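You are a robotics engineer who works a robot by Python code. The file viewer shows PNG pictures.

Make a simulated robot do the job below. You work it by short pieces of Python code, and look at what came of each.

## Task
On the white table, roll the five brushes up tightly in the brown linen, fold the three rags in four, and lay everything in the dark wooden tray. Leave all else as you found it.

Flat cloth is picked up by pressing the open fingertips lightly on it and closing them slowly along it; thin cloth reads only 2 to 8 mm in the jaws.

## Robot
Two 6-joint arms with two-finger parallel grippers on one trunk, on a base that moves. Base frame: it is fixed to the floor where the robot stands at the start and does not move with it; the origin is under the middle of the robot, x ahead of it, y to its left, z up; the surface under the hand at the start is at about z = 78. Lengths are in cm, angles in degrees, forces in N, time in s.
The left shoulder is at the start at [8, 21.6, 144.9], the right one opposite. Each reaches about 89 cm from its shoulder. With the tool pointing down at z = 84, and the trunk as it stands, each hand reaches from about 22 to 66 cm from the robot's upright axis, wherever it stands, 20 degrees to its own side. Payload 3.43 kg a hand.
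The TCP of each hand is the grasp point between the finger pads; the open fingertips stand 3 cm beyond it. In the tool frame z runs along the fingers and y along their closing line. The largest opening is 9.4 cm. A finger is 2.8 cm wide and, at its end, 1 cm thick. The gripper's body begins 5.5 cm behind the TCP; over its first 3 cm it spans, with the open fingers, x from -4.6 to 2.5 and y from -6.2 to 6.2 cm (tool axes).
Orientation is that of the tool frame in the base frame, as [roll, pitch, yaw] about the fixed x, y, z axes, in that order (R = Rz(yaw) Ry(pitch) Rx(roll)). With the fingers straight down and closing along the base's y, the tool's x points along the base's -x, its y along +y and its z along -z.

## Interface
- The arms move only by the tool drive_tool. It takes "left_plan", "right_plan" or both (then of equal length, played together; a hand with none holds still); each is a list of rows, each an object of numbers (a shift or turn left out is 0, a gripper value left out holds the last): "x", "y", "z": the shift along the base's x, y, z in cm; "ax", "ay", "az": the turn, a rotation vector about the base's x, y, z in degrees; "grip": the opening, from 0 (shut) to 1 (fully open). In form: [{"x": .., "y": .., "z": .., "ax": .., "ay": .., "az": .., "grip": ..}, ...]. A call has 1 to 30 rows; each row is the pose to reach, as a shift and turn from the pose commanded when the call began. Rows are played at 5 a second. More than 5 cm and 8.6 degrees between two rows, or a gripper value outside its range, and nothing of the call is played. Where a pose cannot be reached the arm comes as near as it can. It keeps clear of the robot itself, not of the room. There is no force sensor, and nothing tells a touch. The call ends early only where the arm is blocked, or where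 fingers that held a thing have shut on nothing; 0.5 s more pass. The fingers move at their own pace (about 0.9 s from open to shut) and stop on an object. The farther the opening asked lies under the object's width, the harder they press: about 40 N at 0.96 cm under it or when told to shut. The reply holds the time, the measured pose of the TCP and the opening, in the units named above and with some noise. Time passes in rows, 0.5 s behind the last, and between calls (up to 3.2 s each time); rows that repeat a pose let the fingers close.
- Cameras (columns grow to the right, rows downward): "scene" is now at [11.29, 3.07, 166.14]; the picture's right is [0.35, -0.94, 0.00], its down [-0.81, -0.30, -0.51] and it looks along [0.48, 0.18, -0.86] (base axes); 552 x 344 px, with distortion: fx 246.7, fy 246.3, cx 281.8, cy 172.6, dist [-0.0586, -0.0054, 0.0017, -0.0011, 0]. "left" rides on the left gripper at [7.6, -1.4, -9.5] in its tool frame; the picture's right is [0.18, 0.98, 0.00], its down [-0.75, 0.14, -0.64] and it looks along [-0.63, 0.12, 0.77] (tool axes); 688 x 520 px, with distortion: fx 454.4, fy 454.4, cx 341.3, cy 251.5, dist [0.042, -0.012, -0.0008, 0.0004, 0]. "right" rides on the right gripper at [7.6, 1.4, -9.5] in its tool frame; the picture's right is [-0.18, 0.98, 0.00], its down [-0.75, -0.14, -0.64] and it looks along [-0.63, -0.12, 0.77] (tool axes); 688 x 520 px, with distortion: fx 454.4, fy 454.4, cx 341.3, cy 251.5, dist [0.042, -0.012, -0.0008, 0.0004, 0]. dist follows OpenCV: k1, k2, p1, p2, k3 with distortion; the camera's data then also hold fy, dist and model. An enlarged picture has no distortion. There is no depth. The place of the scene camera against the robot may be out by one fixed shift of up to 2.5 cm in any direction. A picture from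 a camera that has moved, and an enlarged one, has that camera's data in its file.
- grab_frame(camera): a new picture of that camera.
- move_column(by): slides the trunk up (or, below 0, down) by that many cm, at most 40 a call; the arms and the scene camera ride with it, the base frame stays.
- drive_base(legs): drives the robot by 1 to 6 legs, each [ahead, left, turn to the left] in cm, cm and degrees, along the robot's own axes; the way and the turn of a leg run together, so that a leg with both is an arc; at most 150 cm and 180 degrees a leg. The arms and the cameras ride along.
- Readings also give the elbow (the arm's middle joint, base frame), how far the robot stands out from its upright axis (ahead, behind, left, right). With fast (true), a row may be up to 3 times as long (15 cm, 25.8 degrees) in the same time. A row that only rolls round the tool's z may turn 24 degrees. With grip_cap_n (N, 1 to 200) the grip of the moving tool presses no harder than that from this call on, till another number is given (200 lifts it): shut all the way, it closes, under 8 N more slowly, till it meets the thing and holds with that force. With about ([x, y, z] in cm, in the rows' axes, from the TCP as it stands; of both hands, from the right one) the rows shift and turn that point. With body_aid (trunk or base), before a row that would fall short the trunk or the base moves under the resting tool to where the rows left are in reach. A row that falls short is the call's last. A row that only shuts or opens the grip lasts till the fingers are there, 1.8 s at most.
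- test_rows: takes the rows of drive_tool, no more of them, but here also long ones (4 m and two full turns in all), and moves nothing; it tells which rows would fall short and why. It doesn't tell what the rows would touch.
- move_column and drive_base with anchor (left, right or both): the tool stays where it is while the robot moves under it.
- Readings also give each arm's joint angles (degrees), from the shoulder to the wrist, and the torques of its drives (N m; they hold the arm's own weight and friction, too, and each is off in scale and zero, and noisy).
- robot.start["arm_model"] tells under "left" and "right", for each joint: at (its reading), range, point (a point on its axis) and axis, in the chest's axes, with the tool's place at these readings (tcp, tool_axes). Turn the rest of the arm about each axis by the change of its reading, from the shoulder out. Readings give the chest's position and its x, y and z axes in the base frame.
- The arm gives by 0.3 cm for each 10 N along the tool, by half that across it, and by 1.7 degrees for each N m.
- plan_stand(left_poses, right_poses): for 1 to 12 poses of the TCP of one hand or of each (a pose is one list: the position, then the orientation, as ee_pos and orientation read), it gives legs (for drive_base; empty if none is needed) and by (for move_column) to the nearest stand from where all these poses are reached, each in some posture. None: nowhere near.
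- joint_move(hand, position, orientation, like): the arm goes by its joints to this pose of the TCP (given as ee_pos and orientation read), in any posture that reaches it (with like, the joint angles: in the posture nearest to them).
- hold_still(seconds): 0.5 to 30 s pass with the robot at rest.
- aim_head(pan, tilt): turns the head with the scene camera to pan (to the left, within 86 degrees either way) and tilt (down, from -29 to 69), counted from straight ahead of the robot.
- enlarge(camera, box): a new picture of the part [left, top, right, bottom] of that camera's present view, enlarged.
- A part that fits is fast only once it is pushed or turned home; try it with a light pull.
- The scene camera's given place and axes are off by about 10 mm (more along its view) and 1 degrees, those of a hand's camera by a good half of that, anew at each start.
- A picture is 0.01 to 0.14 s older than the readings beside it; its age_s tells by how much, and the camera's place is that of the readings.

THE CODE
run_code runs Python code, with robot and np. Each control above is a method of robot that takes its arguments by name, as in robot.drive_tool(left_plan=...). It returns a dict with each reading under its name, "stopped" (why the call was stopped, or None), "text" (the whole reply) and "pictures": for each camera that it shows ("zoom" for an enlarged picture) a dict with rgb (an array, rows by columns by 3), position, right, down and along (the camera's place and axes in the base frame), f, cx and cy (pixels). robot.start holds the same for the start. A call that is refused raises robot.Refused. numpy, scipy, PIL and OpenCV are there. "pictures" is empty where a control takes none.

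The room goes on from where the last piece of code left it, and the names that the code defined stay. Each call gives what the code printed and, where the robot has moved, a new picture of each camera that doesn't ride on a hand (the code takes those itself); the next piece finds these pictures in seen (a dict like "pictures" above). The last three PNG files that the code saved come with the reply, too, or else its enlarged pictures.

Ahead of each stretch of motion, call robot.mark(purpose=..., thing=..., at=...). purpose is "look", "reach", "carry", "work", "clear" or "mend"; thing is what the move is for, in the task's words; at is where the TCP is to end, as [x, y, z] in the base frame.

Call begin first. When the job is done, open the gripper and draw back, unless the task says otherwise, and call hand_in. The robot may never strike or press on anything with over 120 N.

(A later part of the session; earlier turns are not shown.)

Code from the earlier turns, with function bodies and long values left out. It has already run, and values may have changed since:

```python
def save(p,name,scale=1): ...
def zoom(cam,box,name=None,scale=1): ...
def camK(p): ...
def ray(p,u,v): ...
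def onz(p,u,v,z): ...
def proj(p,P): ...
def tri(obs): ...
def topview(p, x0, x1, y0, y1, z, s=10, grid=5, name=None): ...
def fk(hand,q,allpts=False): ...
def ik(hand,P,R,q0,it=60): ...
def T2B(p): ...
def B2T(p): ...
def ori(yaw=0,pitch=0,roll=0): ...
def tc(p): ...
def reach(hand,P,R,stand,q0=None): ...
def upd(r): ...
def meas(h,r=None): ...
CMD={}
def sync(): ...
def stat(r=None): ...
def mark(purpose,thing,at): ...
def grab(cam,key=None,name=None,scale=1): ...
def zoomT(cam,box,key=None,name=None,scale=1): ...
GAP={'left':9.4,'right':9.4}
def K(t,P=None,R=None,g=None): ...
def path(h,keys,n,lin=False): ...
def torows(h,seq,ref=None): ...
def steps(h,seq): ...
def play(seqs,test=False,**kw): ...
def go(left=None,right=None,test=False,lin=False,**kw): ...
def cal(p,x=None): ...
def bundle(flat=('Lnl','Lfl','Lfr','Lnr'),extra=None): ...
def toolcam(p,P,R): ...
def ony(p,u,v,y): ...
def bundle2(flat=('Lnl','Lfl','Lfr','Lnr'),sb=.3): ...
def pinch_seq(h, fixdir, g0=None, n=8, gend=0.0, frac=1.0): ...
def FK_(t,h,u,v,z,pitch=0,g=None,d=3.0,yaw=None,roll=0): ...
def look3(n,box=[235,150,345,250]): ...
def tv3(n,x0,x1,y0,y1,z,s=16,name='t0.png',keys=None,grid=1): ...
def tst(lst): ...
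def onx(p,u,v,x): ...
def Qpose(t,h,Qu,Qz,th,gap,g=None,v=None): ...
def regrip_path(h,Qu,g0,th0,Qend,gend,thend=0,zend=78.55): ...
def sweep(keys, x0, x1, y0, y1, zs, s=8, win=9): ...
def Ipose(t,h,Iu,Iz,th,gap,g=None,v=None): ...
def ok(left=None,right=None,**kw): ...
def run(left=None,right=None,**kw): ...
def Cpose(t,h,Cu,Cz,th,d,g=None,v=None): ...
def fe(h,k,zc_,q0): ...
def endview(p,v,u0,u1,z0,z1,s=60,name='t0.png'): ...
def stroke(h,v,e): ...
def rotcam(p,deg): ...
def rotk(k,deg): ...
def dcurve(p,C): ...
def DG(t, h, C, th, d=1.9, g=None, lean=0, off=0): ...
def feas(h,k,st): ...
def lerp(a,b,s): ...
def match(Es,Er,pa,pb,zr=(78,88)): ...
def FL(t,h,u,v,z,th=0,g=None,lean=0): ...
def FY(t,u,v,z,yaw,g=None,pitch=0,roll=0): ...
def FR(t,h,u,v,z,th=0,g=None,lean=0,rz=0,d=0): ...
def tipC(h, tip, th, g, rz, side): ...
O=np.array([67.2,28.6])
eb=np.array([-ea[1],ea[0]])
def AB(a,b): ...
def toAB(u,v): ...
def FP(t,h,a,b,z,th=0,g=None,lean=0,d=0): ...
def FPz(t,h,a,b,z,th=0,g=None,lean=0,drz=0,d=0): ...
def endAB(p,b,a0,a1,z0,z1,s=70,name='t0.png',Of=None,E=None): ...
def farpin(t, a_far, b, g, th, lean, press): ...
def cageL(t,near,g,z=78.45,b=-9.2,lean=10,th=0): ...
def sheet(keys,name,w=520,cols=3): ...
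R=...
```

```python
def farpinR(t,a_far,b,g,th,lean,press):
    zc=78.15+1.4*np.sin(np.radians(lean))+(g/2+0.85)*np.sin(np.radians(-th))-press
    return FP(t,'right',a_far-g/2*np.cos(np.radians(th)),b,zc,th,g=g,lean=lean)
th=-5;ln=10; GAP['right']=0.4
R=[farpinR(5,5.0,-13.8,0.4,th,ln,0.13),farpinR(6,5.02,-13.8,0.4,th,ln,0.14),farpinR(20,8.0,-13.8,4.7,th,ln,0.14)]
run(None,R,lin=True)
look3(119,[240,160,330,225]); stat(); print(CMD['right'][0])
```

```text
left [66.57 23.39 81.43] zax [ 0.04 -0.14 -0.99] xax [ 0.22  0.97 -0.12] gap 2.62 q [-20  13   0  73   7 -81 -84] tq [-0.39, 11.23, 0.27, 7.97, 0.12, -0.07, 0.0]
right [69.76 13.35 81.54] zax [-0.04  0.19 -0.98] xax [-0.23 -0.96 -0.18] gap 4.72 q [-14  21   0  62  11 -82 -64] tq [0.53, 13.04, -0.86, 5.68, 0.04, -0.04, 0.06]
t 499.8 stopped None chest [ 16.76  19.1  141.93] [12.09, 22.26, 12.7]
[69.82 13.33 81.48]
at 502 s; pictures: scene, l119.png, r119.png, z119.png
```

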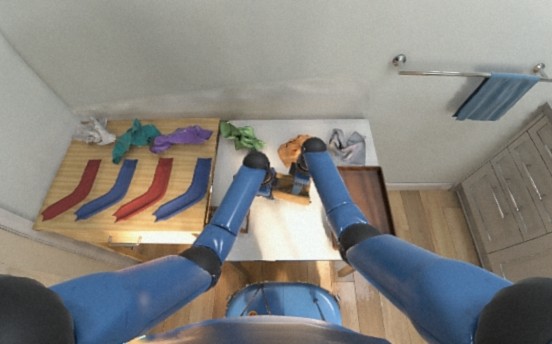

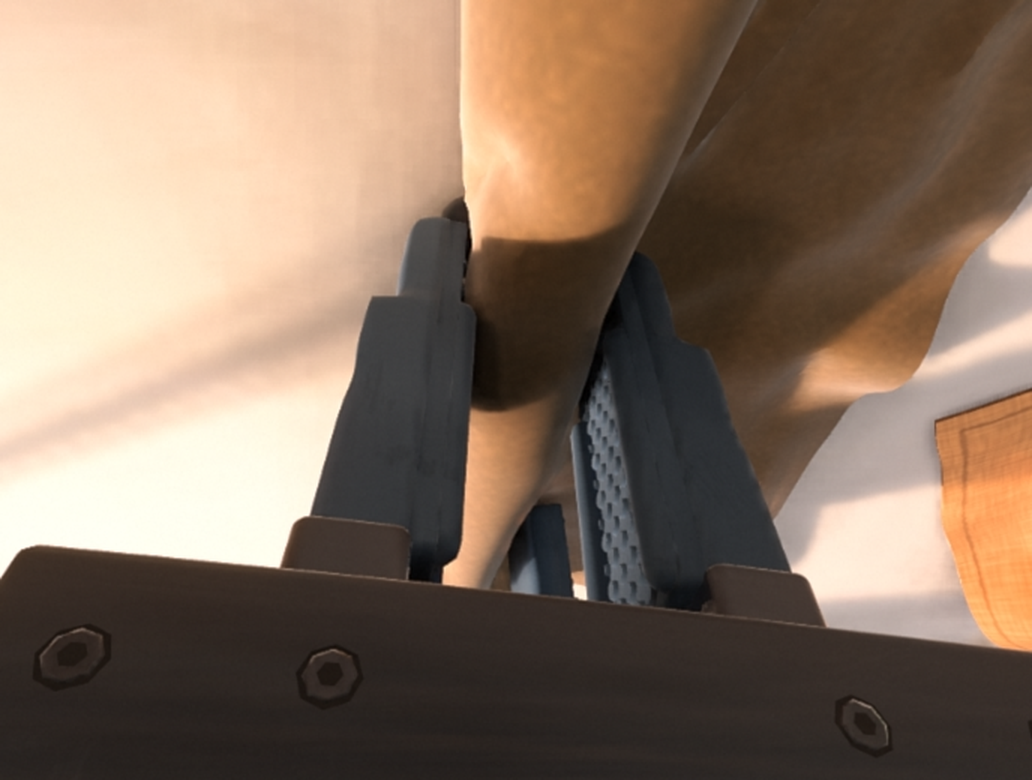

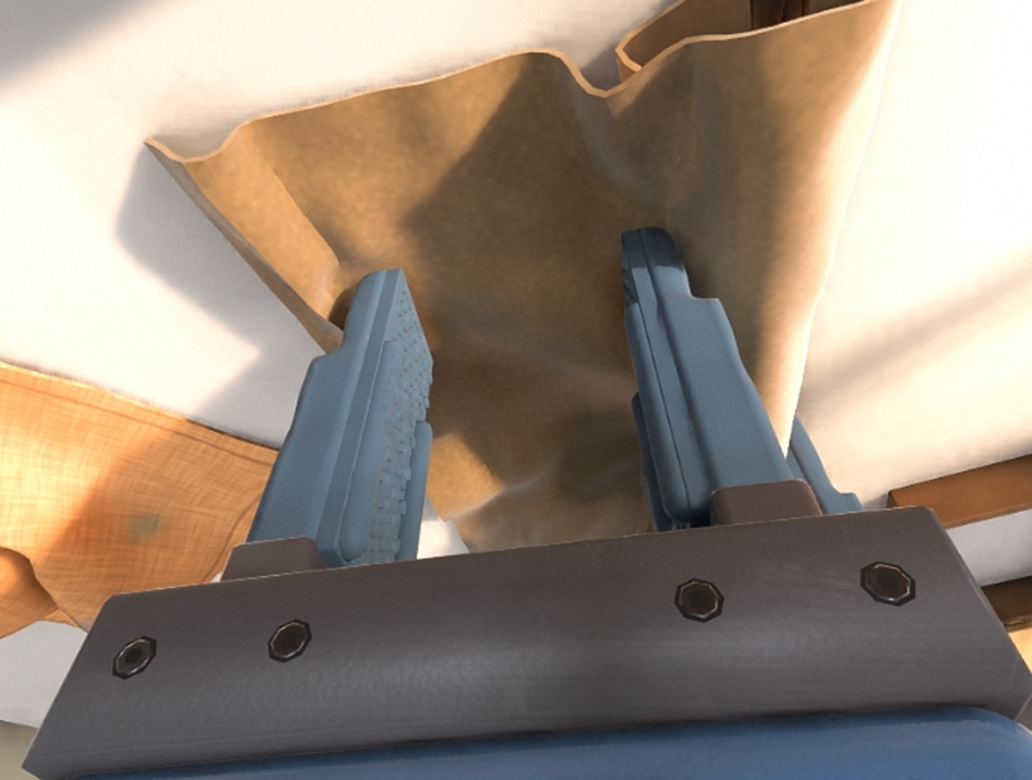

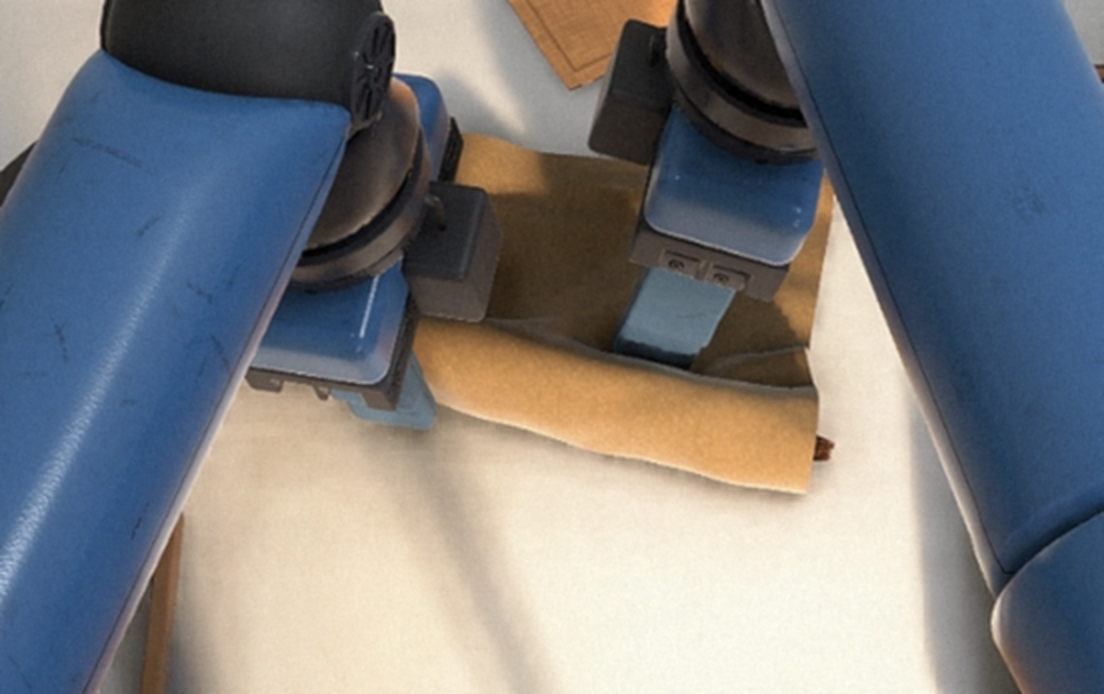

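```python
mark('work','brown linen',[*AB(0.7,-14.4),81.4])
R=[FP(3,'right',5.7,-13.9,81.3,-3,g=4.7,lean=9),FP(5,'right',4.0,-14.2,82.7,0,g=4.7,lean=8),FP(8,'right',0.7,-14.4,82.4,2,g=4.8,lean=6),FP(13,'right',0.7,-14.4,78.5,2,g=4.8,lean=6),FP(18,'right',0.75,-14.4,78.38,2,g=2.8,lean=6)]
L=[K(14),FP(18,'left',0.75,-5.6,78.36,2,g=2.6,lean=6)]
run(L,R,lin=True)
look3(120,[240,160,330,225]); stat(); print(CMD['left'][0],CMD['right'][0])
```

```text
left [66.63 23.31 81.38] zax [ 0.01 -0.11 -0.99] xax [ 0.22  0.97 -0.1 ] gap 2.62 q [-20  15   0  71   6 -83 -83] tq [-0.68, 12.14, 0.1, 7.89, 0.12, -0.09, 0.08]
right [64.57 14.13 81.34] zax [ 0.05  0.09 -0.99] xax [-0.22 -0.97 -0.1 ] gap 2.81 q [-21  10   0  78   4 -83 -57] tq [0.54, 10.78, -0.86, 6.18, 0.08, 0.04, 0.02]
t 507.4 stopped None chest [ 16.79  19.11 141.93] [12.09, 22.26, 12.7]
[66.67 23.3  81.34] [64.6  14.1  81.36]
at 510 s; pictures: scene, l120.png, r120.png, z120.png
```

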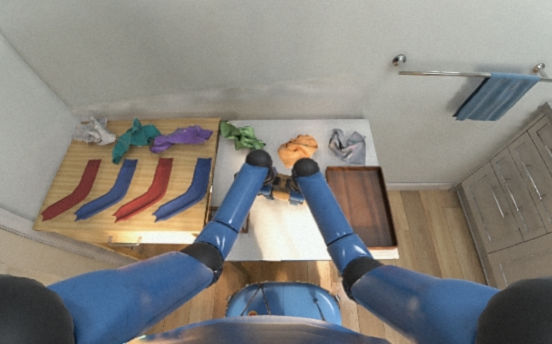

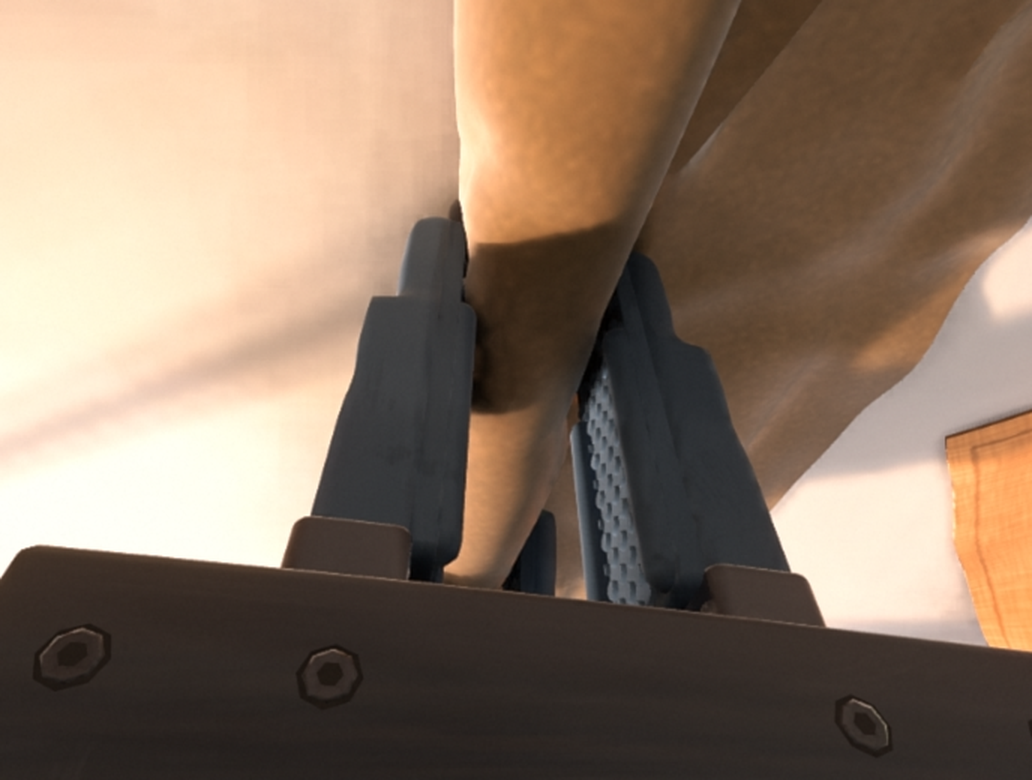

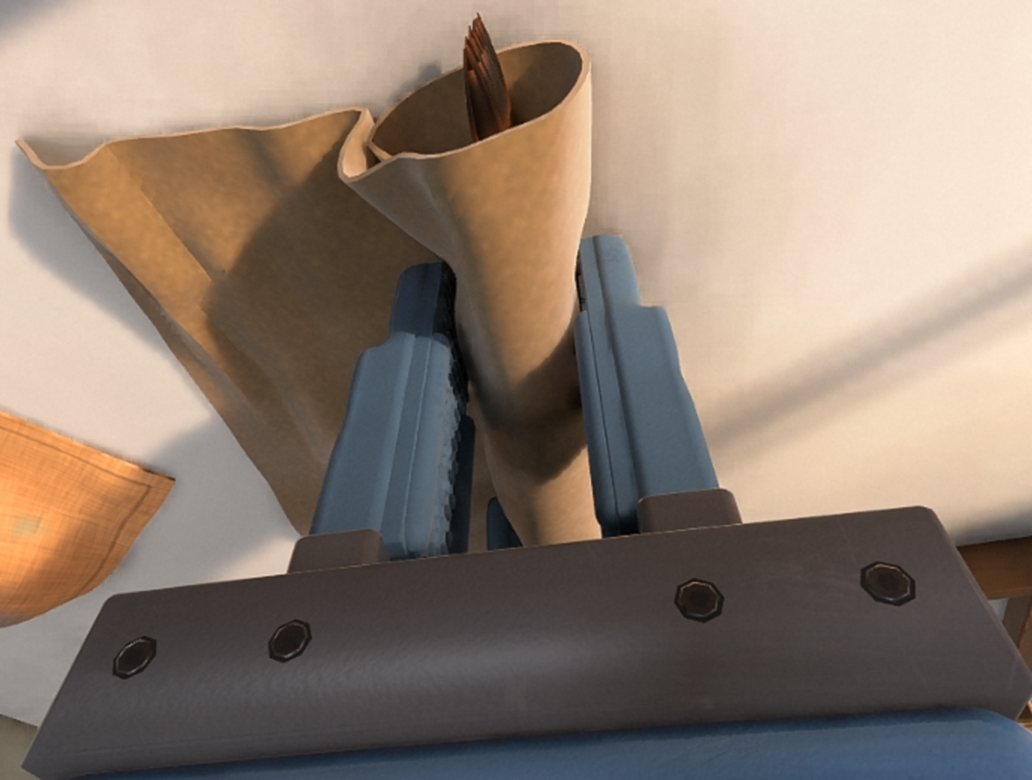

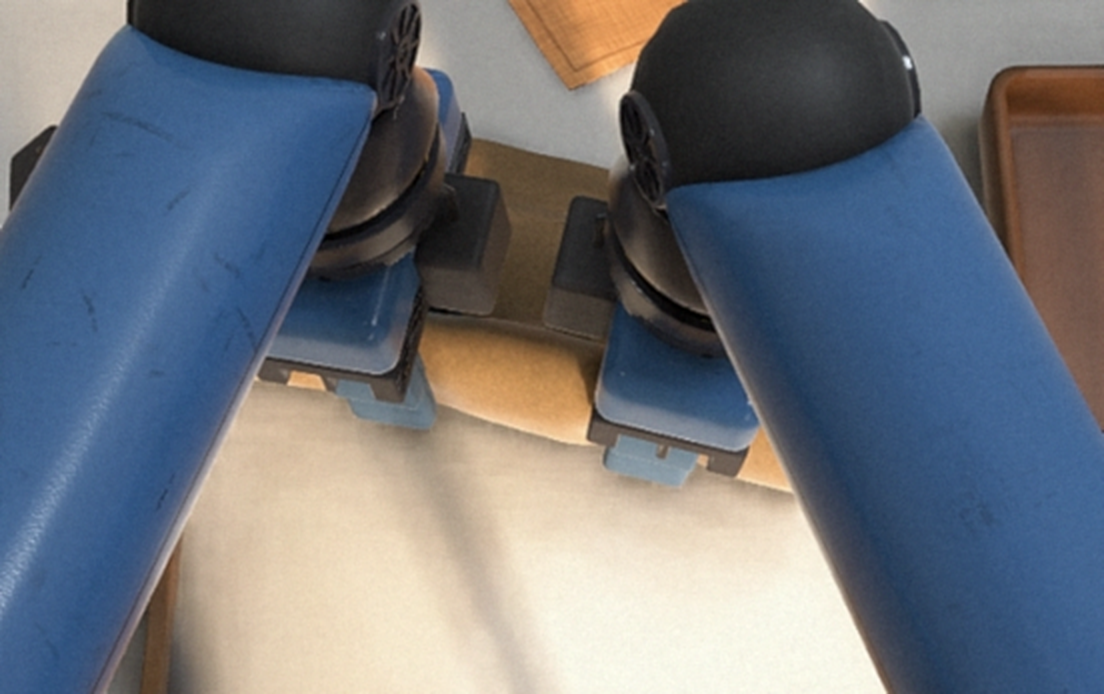

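```python
L=[FP(1,'left',0.75,-5.6,78.36,2,g=0.0,lean=6),FP(3,'left',0.75,-5.6,78.37,2,g=0.0,lean=6)]
R=[FP(1,'right',0.75,-14.4,78.38,2,g=0.0,lean=6),FP(3,'right',0.75,-14.4,78.39,2,g=0.0,lean=6)]
run(L,R,lin=True,grip_cap_n=9)
look3(121,[240,160,330,225]); stat(); print(CMD['left'][0],CMD['right'][0])
```

```text
left [66.66 23.32 81.39] zax [ 0.01 -0.11 -0.99] xax [ 0.22  0.97 -0.1 ] gap 2.38 q [-20  15   0  71   6 -83 -83] tq [-0.67, 11.99, 0.33, 7.7, 0.13, 0.07, 0.04]
right [64.61 14.11 81.35] zax [ 0.06  0.09 -0.99] xax [-0.21 -0.97 -0.1 ] gap 2.38 q [-21  10   0  78   4 -83 -57] tq [0.27, 10.45, -0.88, 6.1, 0.05, 0.08, 0.02]
t 516.2 stopped None chest [ 16.77  19.1  141.93] [12.09, 22.26, 12.7]
[66.67 23.3  81.35] [64.6  14.1  81.37]
at 519 s; pictures: scene, l121.png, r121.png, z121.png
```

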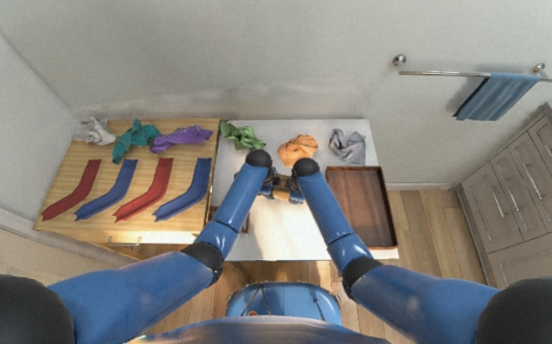

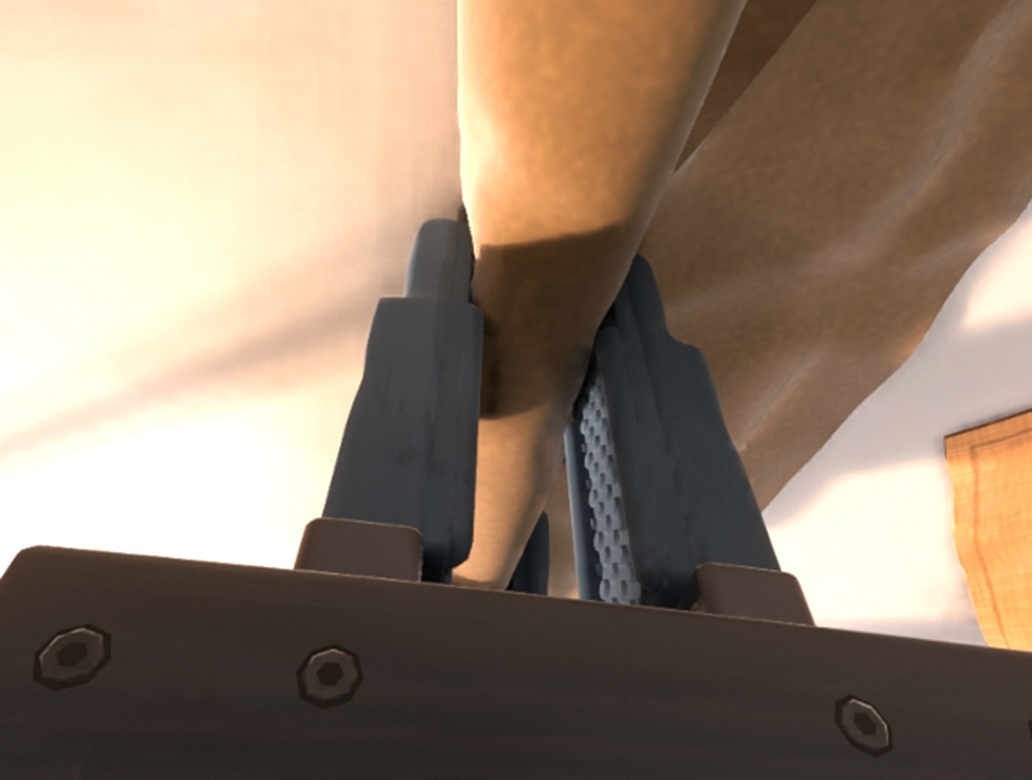

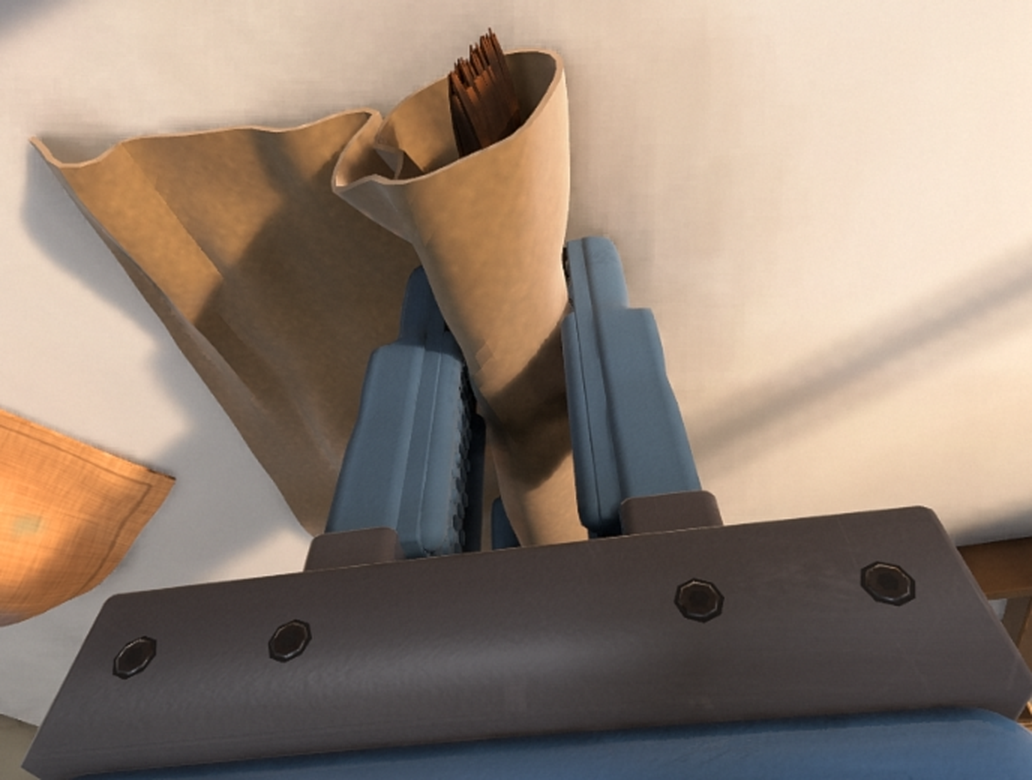

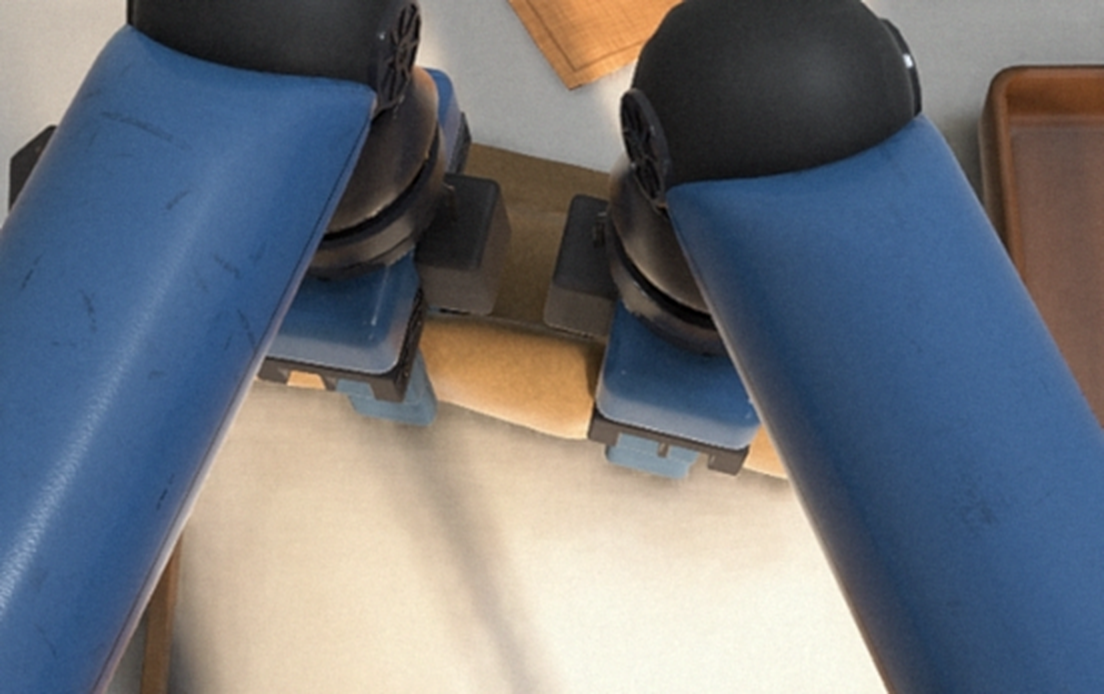

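```python
BL,BR=-5.6,-14.4
def two(t,a,z,th,g=None,d=1.5,ln=6,db=0):
    off=d*np.sin(np.radians(ln))
    return FP(t,'left',a,BL+off+db,z,th,g=g,lean=ln,d=d),FP(t,'right',a,BR-off+db,z,th,g=g,lean=ln,d=d)
def both(keys,**kw):
    return run([k[0] for k in keys],[k[1] for k in keys],**kw)
k0=two(1,0.7,79.87,2); print(k0[0]['P'],CMD['left'][0],k0[1]['P'],CMD['right'][0])
mark('work','brown linen',[*AB(-0.5,-10),82.3])
both([two(6,0.55,80.3,13),two(12,0.4,80.7,26),two(18,0.3,81.1,38)],lin=True)
look3(122,[240,160,330,235]); stat()
```

```text
[66.67 23.3  81.36] [66.67 23.3  81.35] [64.6  14.1  81.36] [64.6  14.1  81.37]
left [65.42 23.54 82.29] zax [ 0.58 -0.24 -0.78] xax [ 0.28  0.96 -0.08] gap 1.59 q [-23  -6   0  89  -1 -45 -81] tq [-0.89, 7.75, 0.43, 9.07, 0.18, 1.03, -0.07]
right [63.33 14.34 82.28] zax [ 0.62 -0.03 -0.78] xax [-0.15 -0.98 -0.09] gap 1.62 q [-34  -6   0  90 -27 -54 -35] tq [0.64, 6.86, -0.89, 6.49, -0.31, 0.72, -0.03]
t 523.7 stopped None chest [ 16.77  19.11 141.93] [12.09, 22.26, 12.7]
at 524 s; pictures: scene, l122.png, r122.png, z122.png
```

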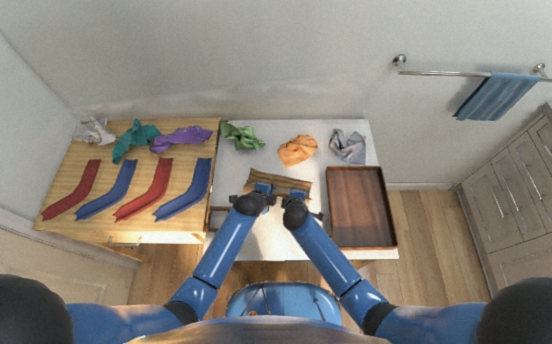

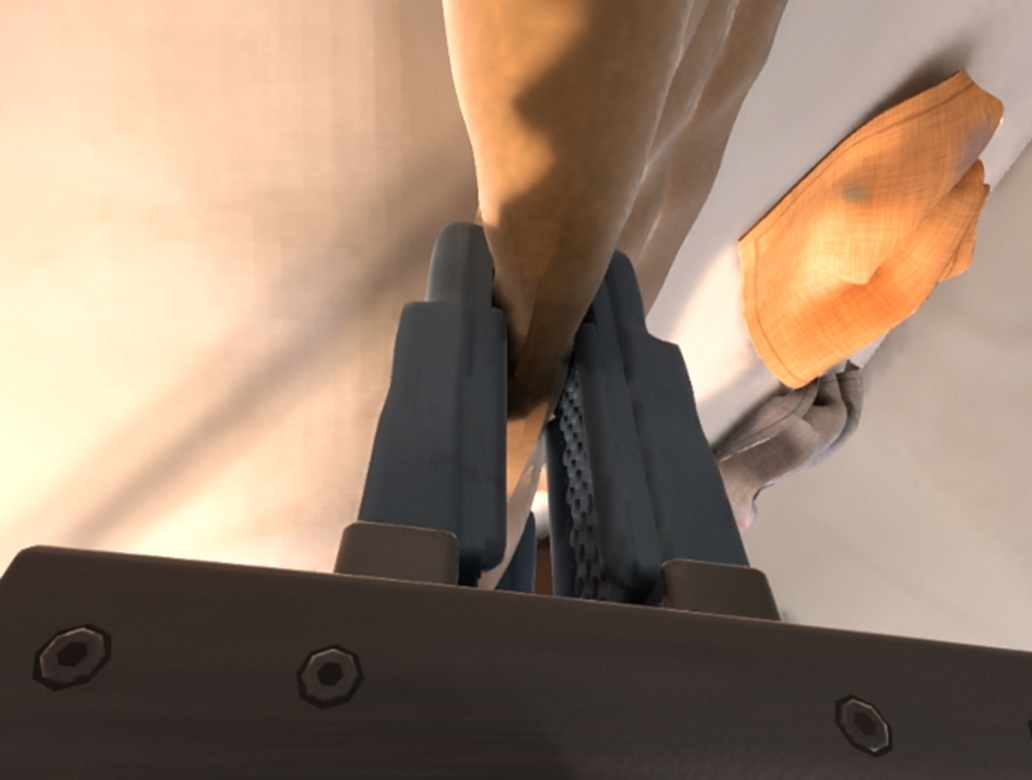

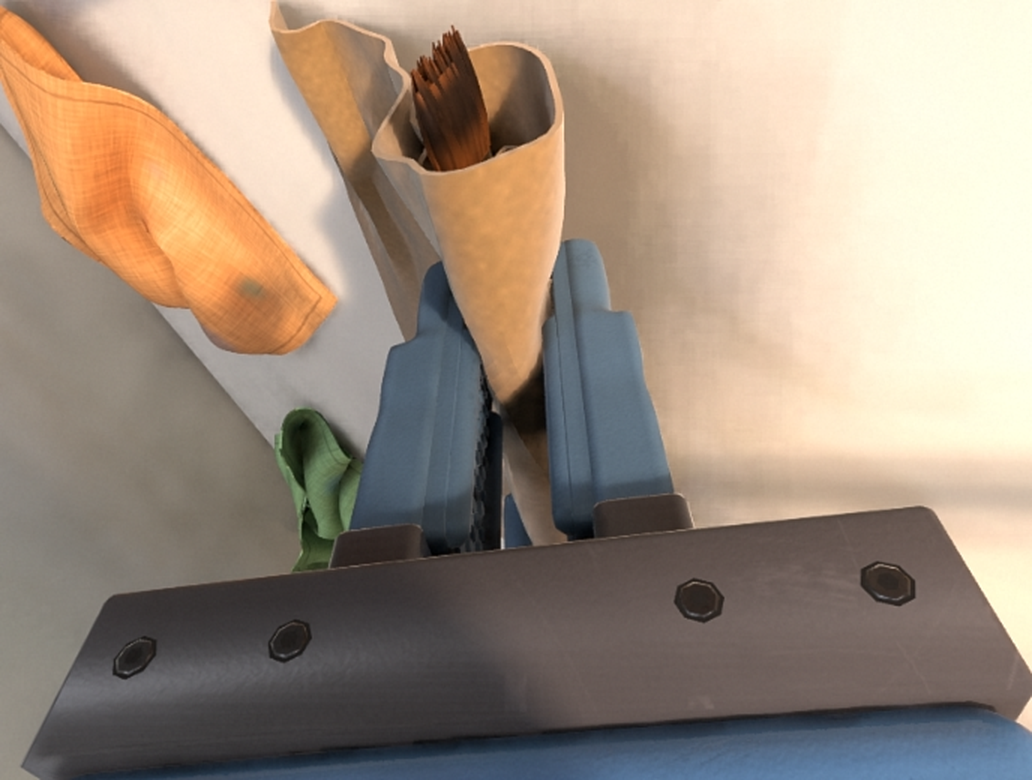

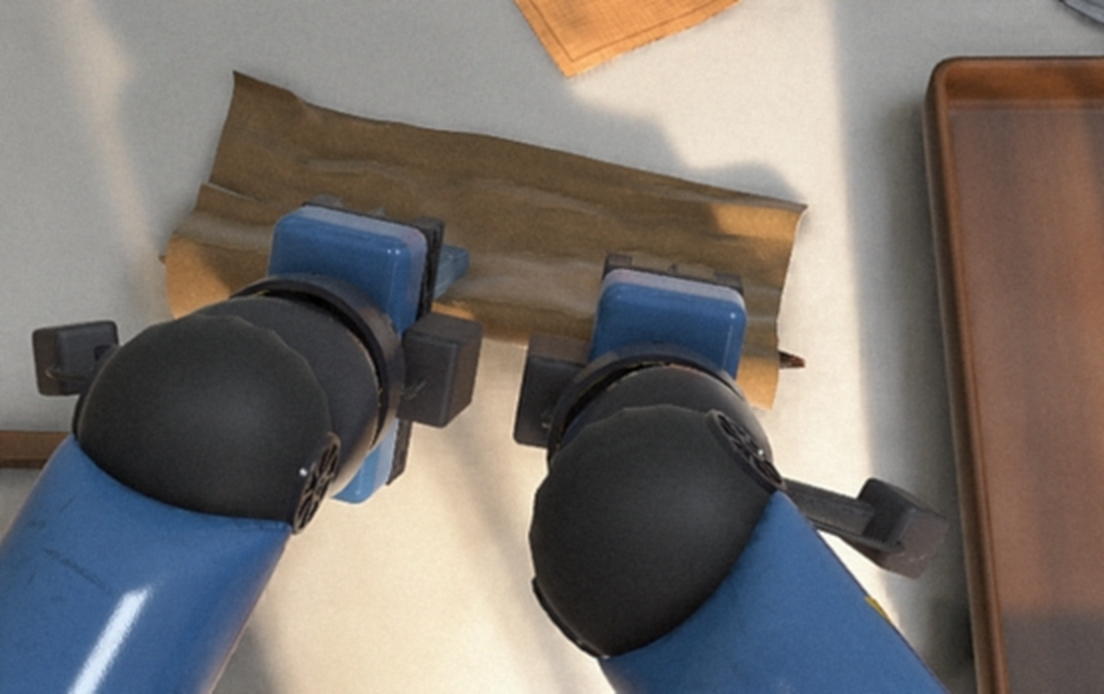

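```python
mark('work','brown linen',[*AB(-1.0,-10),84.5])
both([two(7,0.3,82.2,50),two(14,0.5,84.0,62)],lin=True)
look3(123,[240,160,330,235]); stat()
```

```text
left [65.22 23.61 84.7 ] zax [ 0.83 -0.29 -0.47] xax [ 0.31  0.95 -0.05] gap 1.49 q [-25 -12   0  88 -22 -14 -63] tq [-0.27, 5.38, 0.38, 9.27, -0.14, 1.61, 0.0]
right [63.12 14.44 84.68] zax [ 0.88 -0.09 -0.47] xax [-0.13 -0.99 -0.05] gap 1.59 q [-42 -10   0  86 -65 -47  -4] tq [-0.04, 4.96, -0.81, 6.81, -0.75, 0.21, -0.03]
t 527.1 stopped None chest [ 16.78  19.11 141.93] [12.09, 22.26, 12.7]
at 528 s; pictures: scene, l123.png, r123.png, z123.png
```

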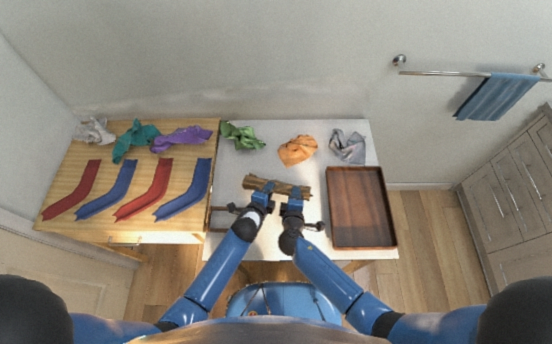

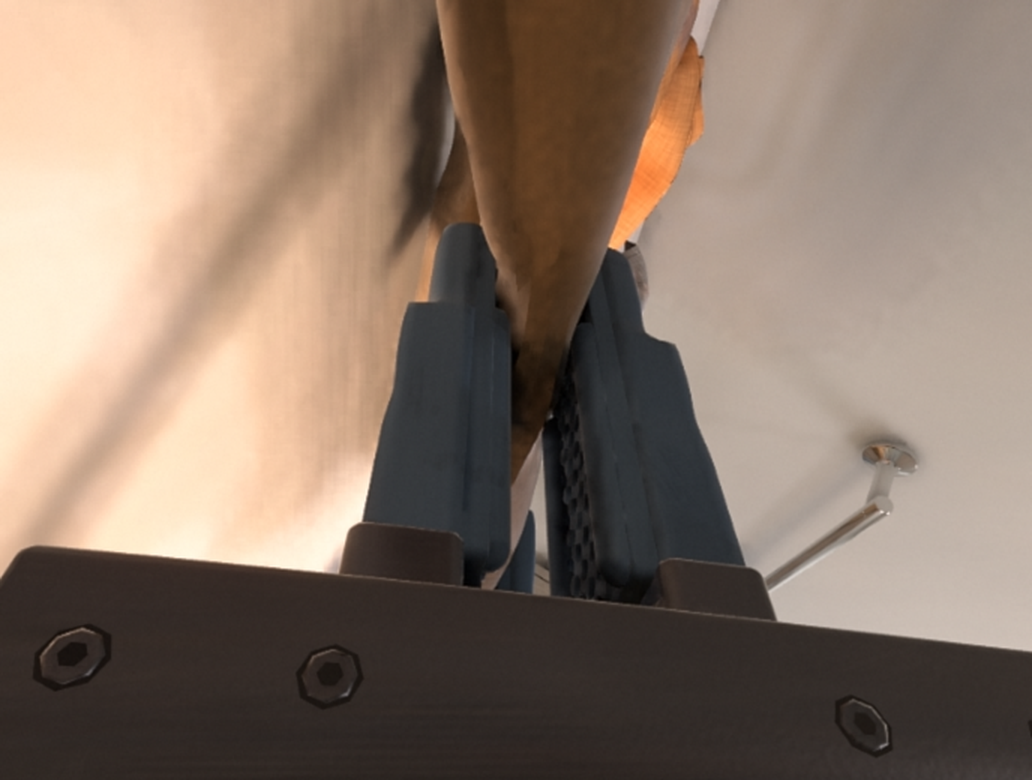

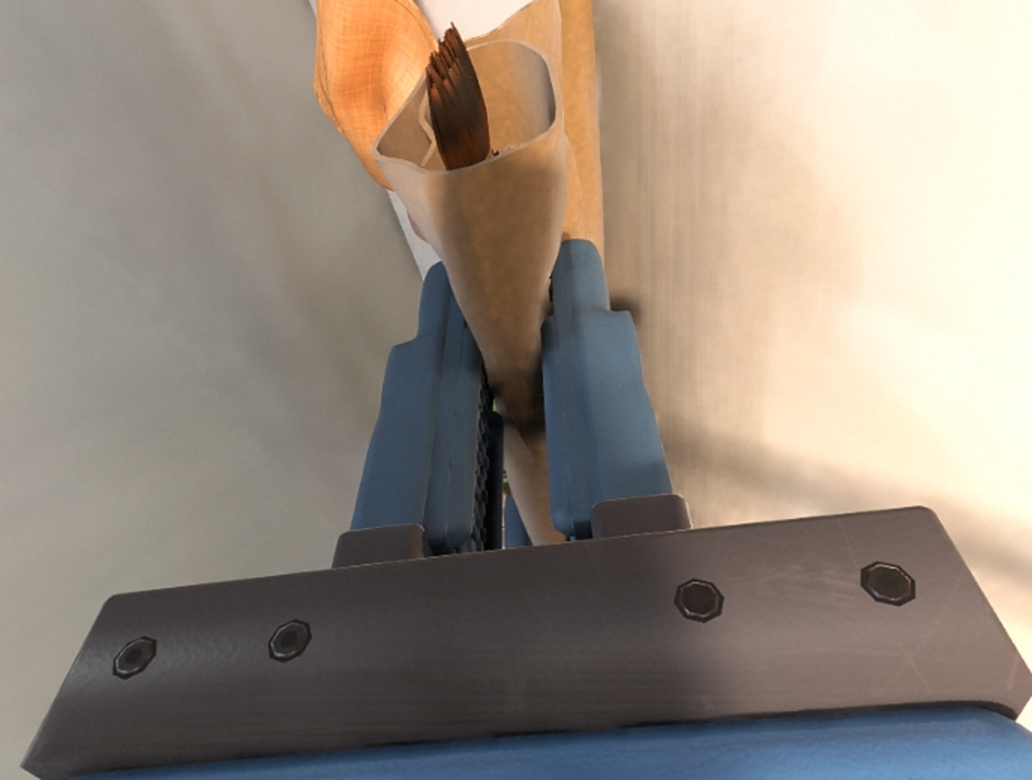

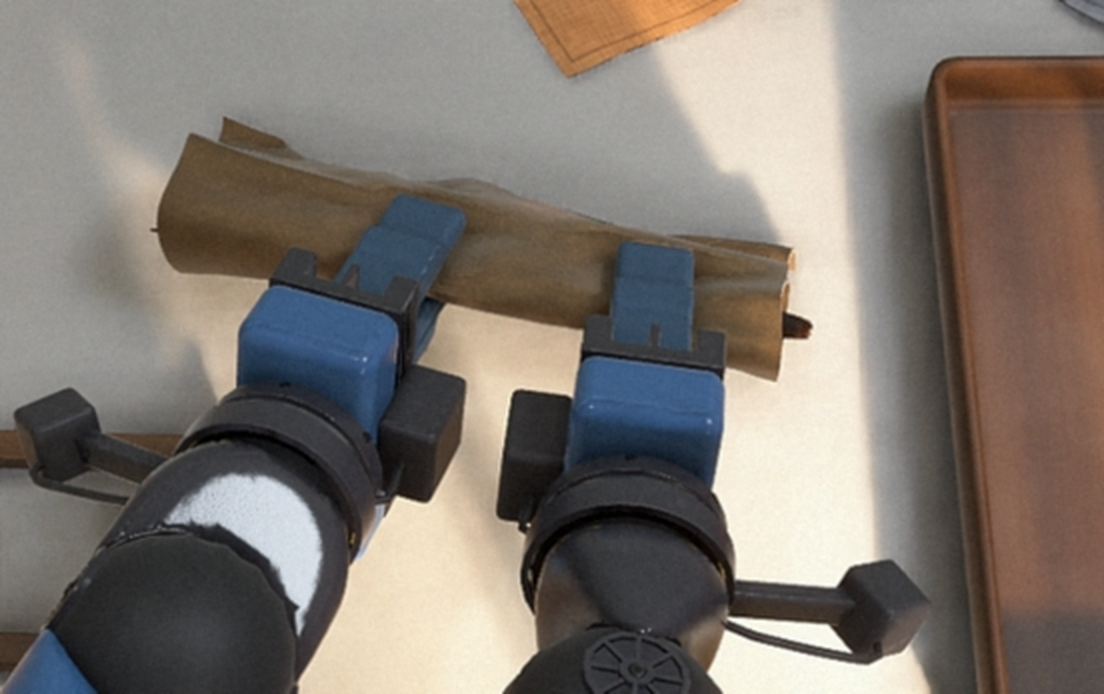

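```python
mark('work','brown linen',[*AB(-2.5,-10),88.7])
both([two(10,-1.0,88.0,64)])
look3(124,[240,150,330,235]); stat()
```

```text
left [63.78 23.9  88.61] zax [ 0.85 -0.3  -0.44] xax [ 0.31  0.95 -0.05] gap 1.49 q [-26 -16   0  98 -21 -18 -64] tq [-0.27, 4.16, 0.44, 9.07, -0.08, 1.47, -0.06]
right [61.62 14.73 88.64] zax [ 0.9  -0.1  -0.43] xax [-0.13 -0.99 -0.04] gap 1.59 q [-46 -13   0  94 -64 -53  -7] tq [0.35, 4.3, -0.88, 6.56, -1.05, 0.25, 0.07]
t 530.0 stopped None chest [ 16.79  19.11 141.93] [12.09, 22.26, 12.7]
at 530 s; pictures: scene, l124.png, r124.png, z124.png
```

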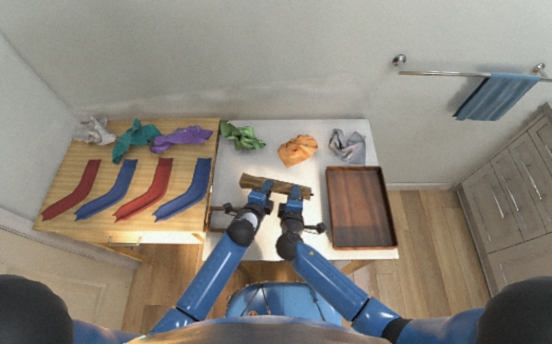

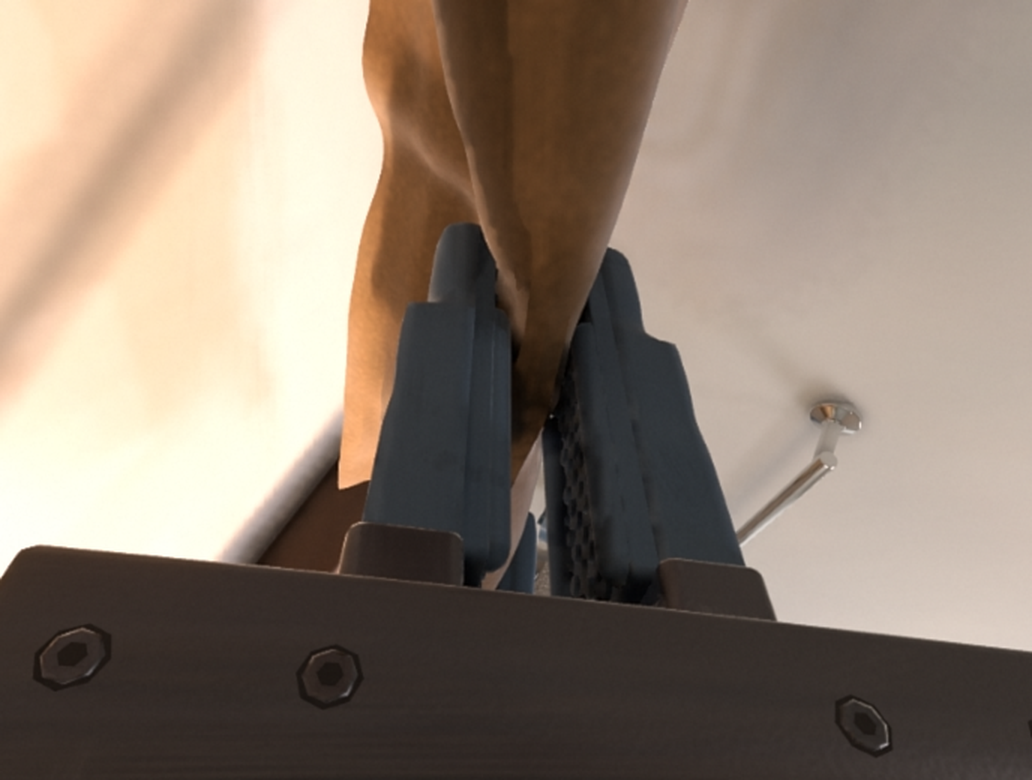

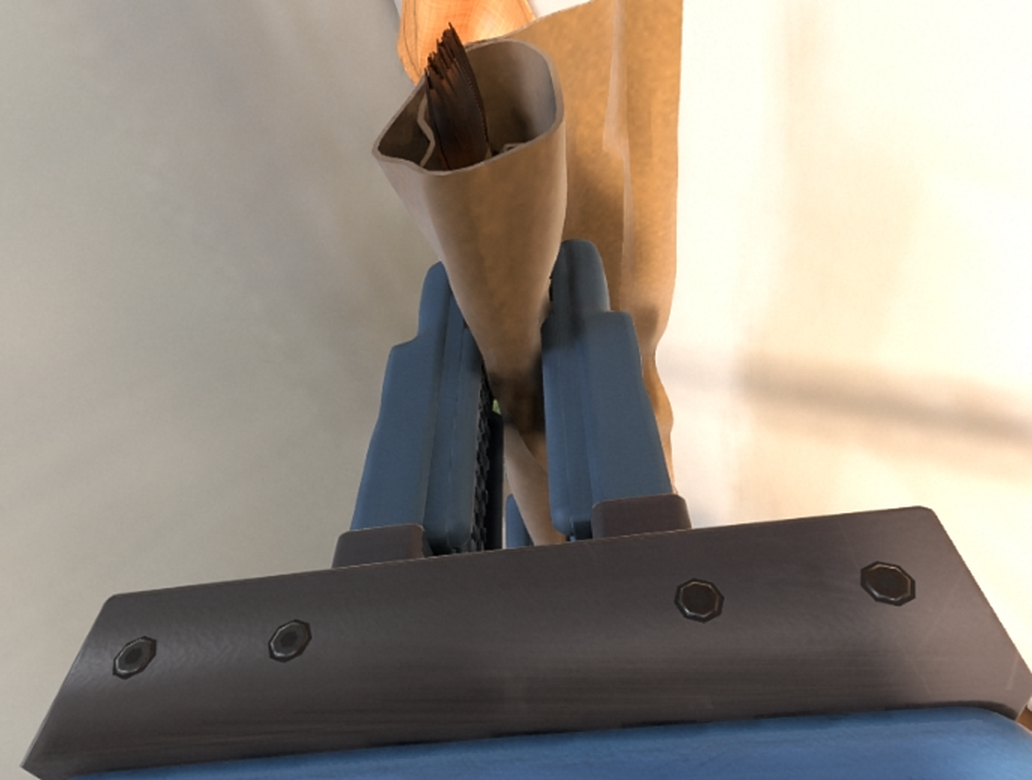

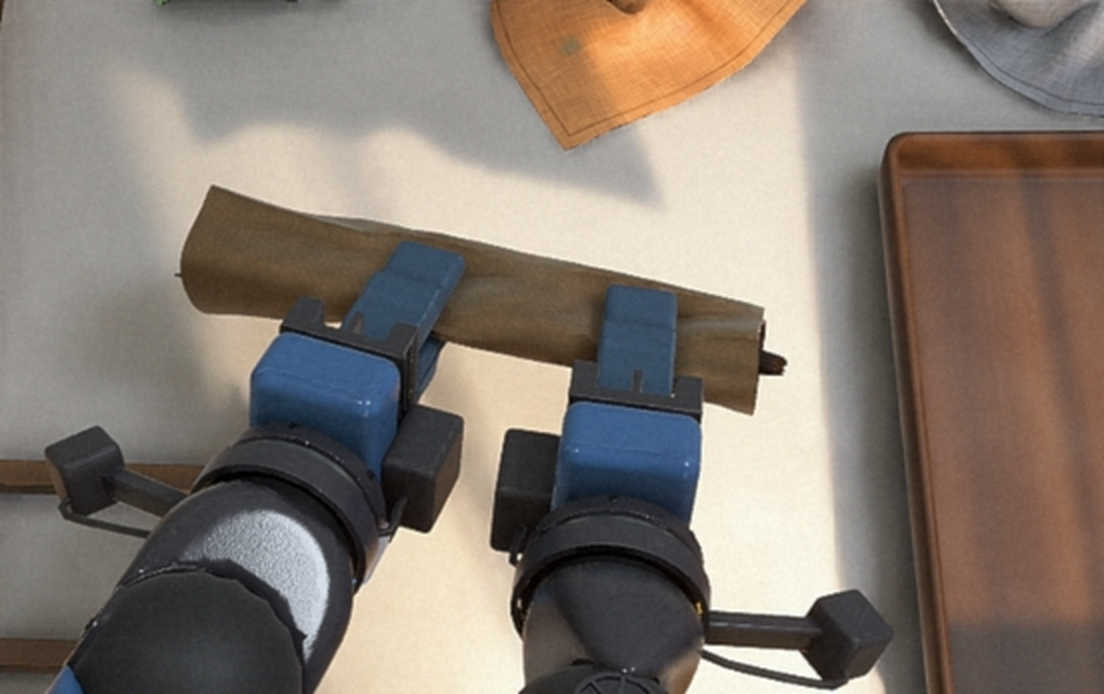

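```python
def onb(p,x,y,b):
    c,w=ray(p,x,y); n=np.array([eb[0],eb[1],0]); t=(b-(c[:2]-O)@eb)/(w@n); X=c+w*t; return np.array([toAB(*X[:2])[0],X[2]])
l=cal('l124'); r=cal('r124')
print('right corner',onb(l,340/1.5,489/1.5,-19.8))
Er=np.array([(682,0),(679,120),(676,250),(668,320),(656,350),(662,390),(672,430),(672,490)])/1.5
for e in [(366,40),(382,150),(355,270),(346,370),(340,489)]:
    bs=np.arange(-21,5,.05); Ps=[]
    for b in bs:
        a,zz=onb(l,e[0]/1.5,e[1]/1.5,b); Ps.append([*AB(a,b),zz])
    d=[dcurve(q,Er) for q in proj(r,np.array(Ps))]; i=np.argmin(d); print(round(bs[i],1),toAB(*Ps[i][:2])[0].round(2),round(Ps[i][2],2),round(d[i],1))
endAB(r,-19.8,-5,6,80,92,s=60,name='t0.png')
```

```text
right corner [ 2.08 81.57]
-2.9 2.14 81.93 0.0
-6.3 3.88 81.35 0.6
-9.8 2.99 81.25 0.0
-13.7 2.58 81.33 0.0
-18.9 1.59 81.92 0.6
at 530 s; pictures: t0.png
```

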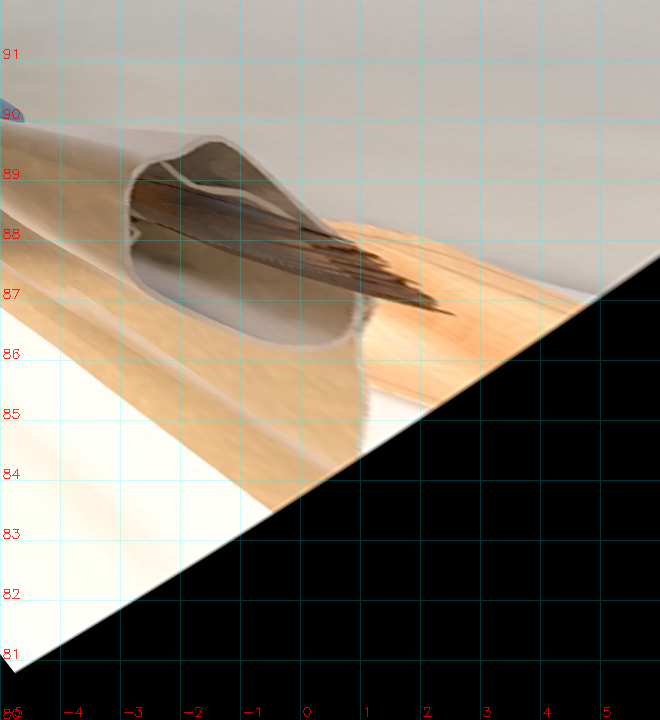

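```python
mark('work','brown linen',[*AB(3.7,-10),81.7])
both([two(6,-0.9,84.3,64),two(13,2.8,83.6,63)],lin=True)
look3(125,[240,150,330,235]); stat()
```

```text
left [67.54 23.11 84.22] zax [ 0.84 -0.3  -0.45] xax [ 0.31  0.95 -0.05] gap 1.49 q [-24  -8   0  83 -21 -12 -64] tq [0.07, 6.58, 0.33, 9.17, -0.22, 1.16, -0.01]
right [65.4  13.91 84.26] zax [ 0.89 -0.09 -0.45] xax [-0.13 -0.99 -0.05] gap 1.59 q [-39  -7   0  82 -67 -43  -2] tq [0.31, 5.43, -0.9, 6.67, -0.83, -0.14, 0.01]
t 533.5 stopped None chest [ 16.82  19.1  141.93] [12.09, 22.26, 12.7]
at 534 s; pictures: scene, l125.png, r125.png, z125.png
```

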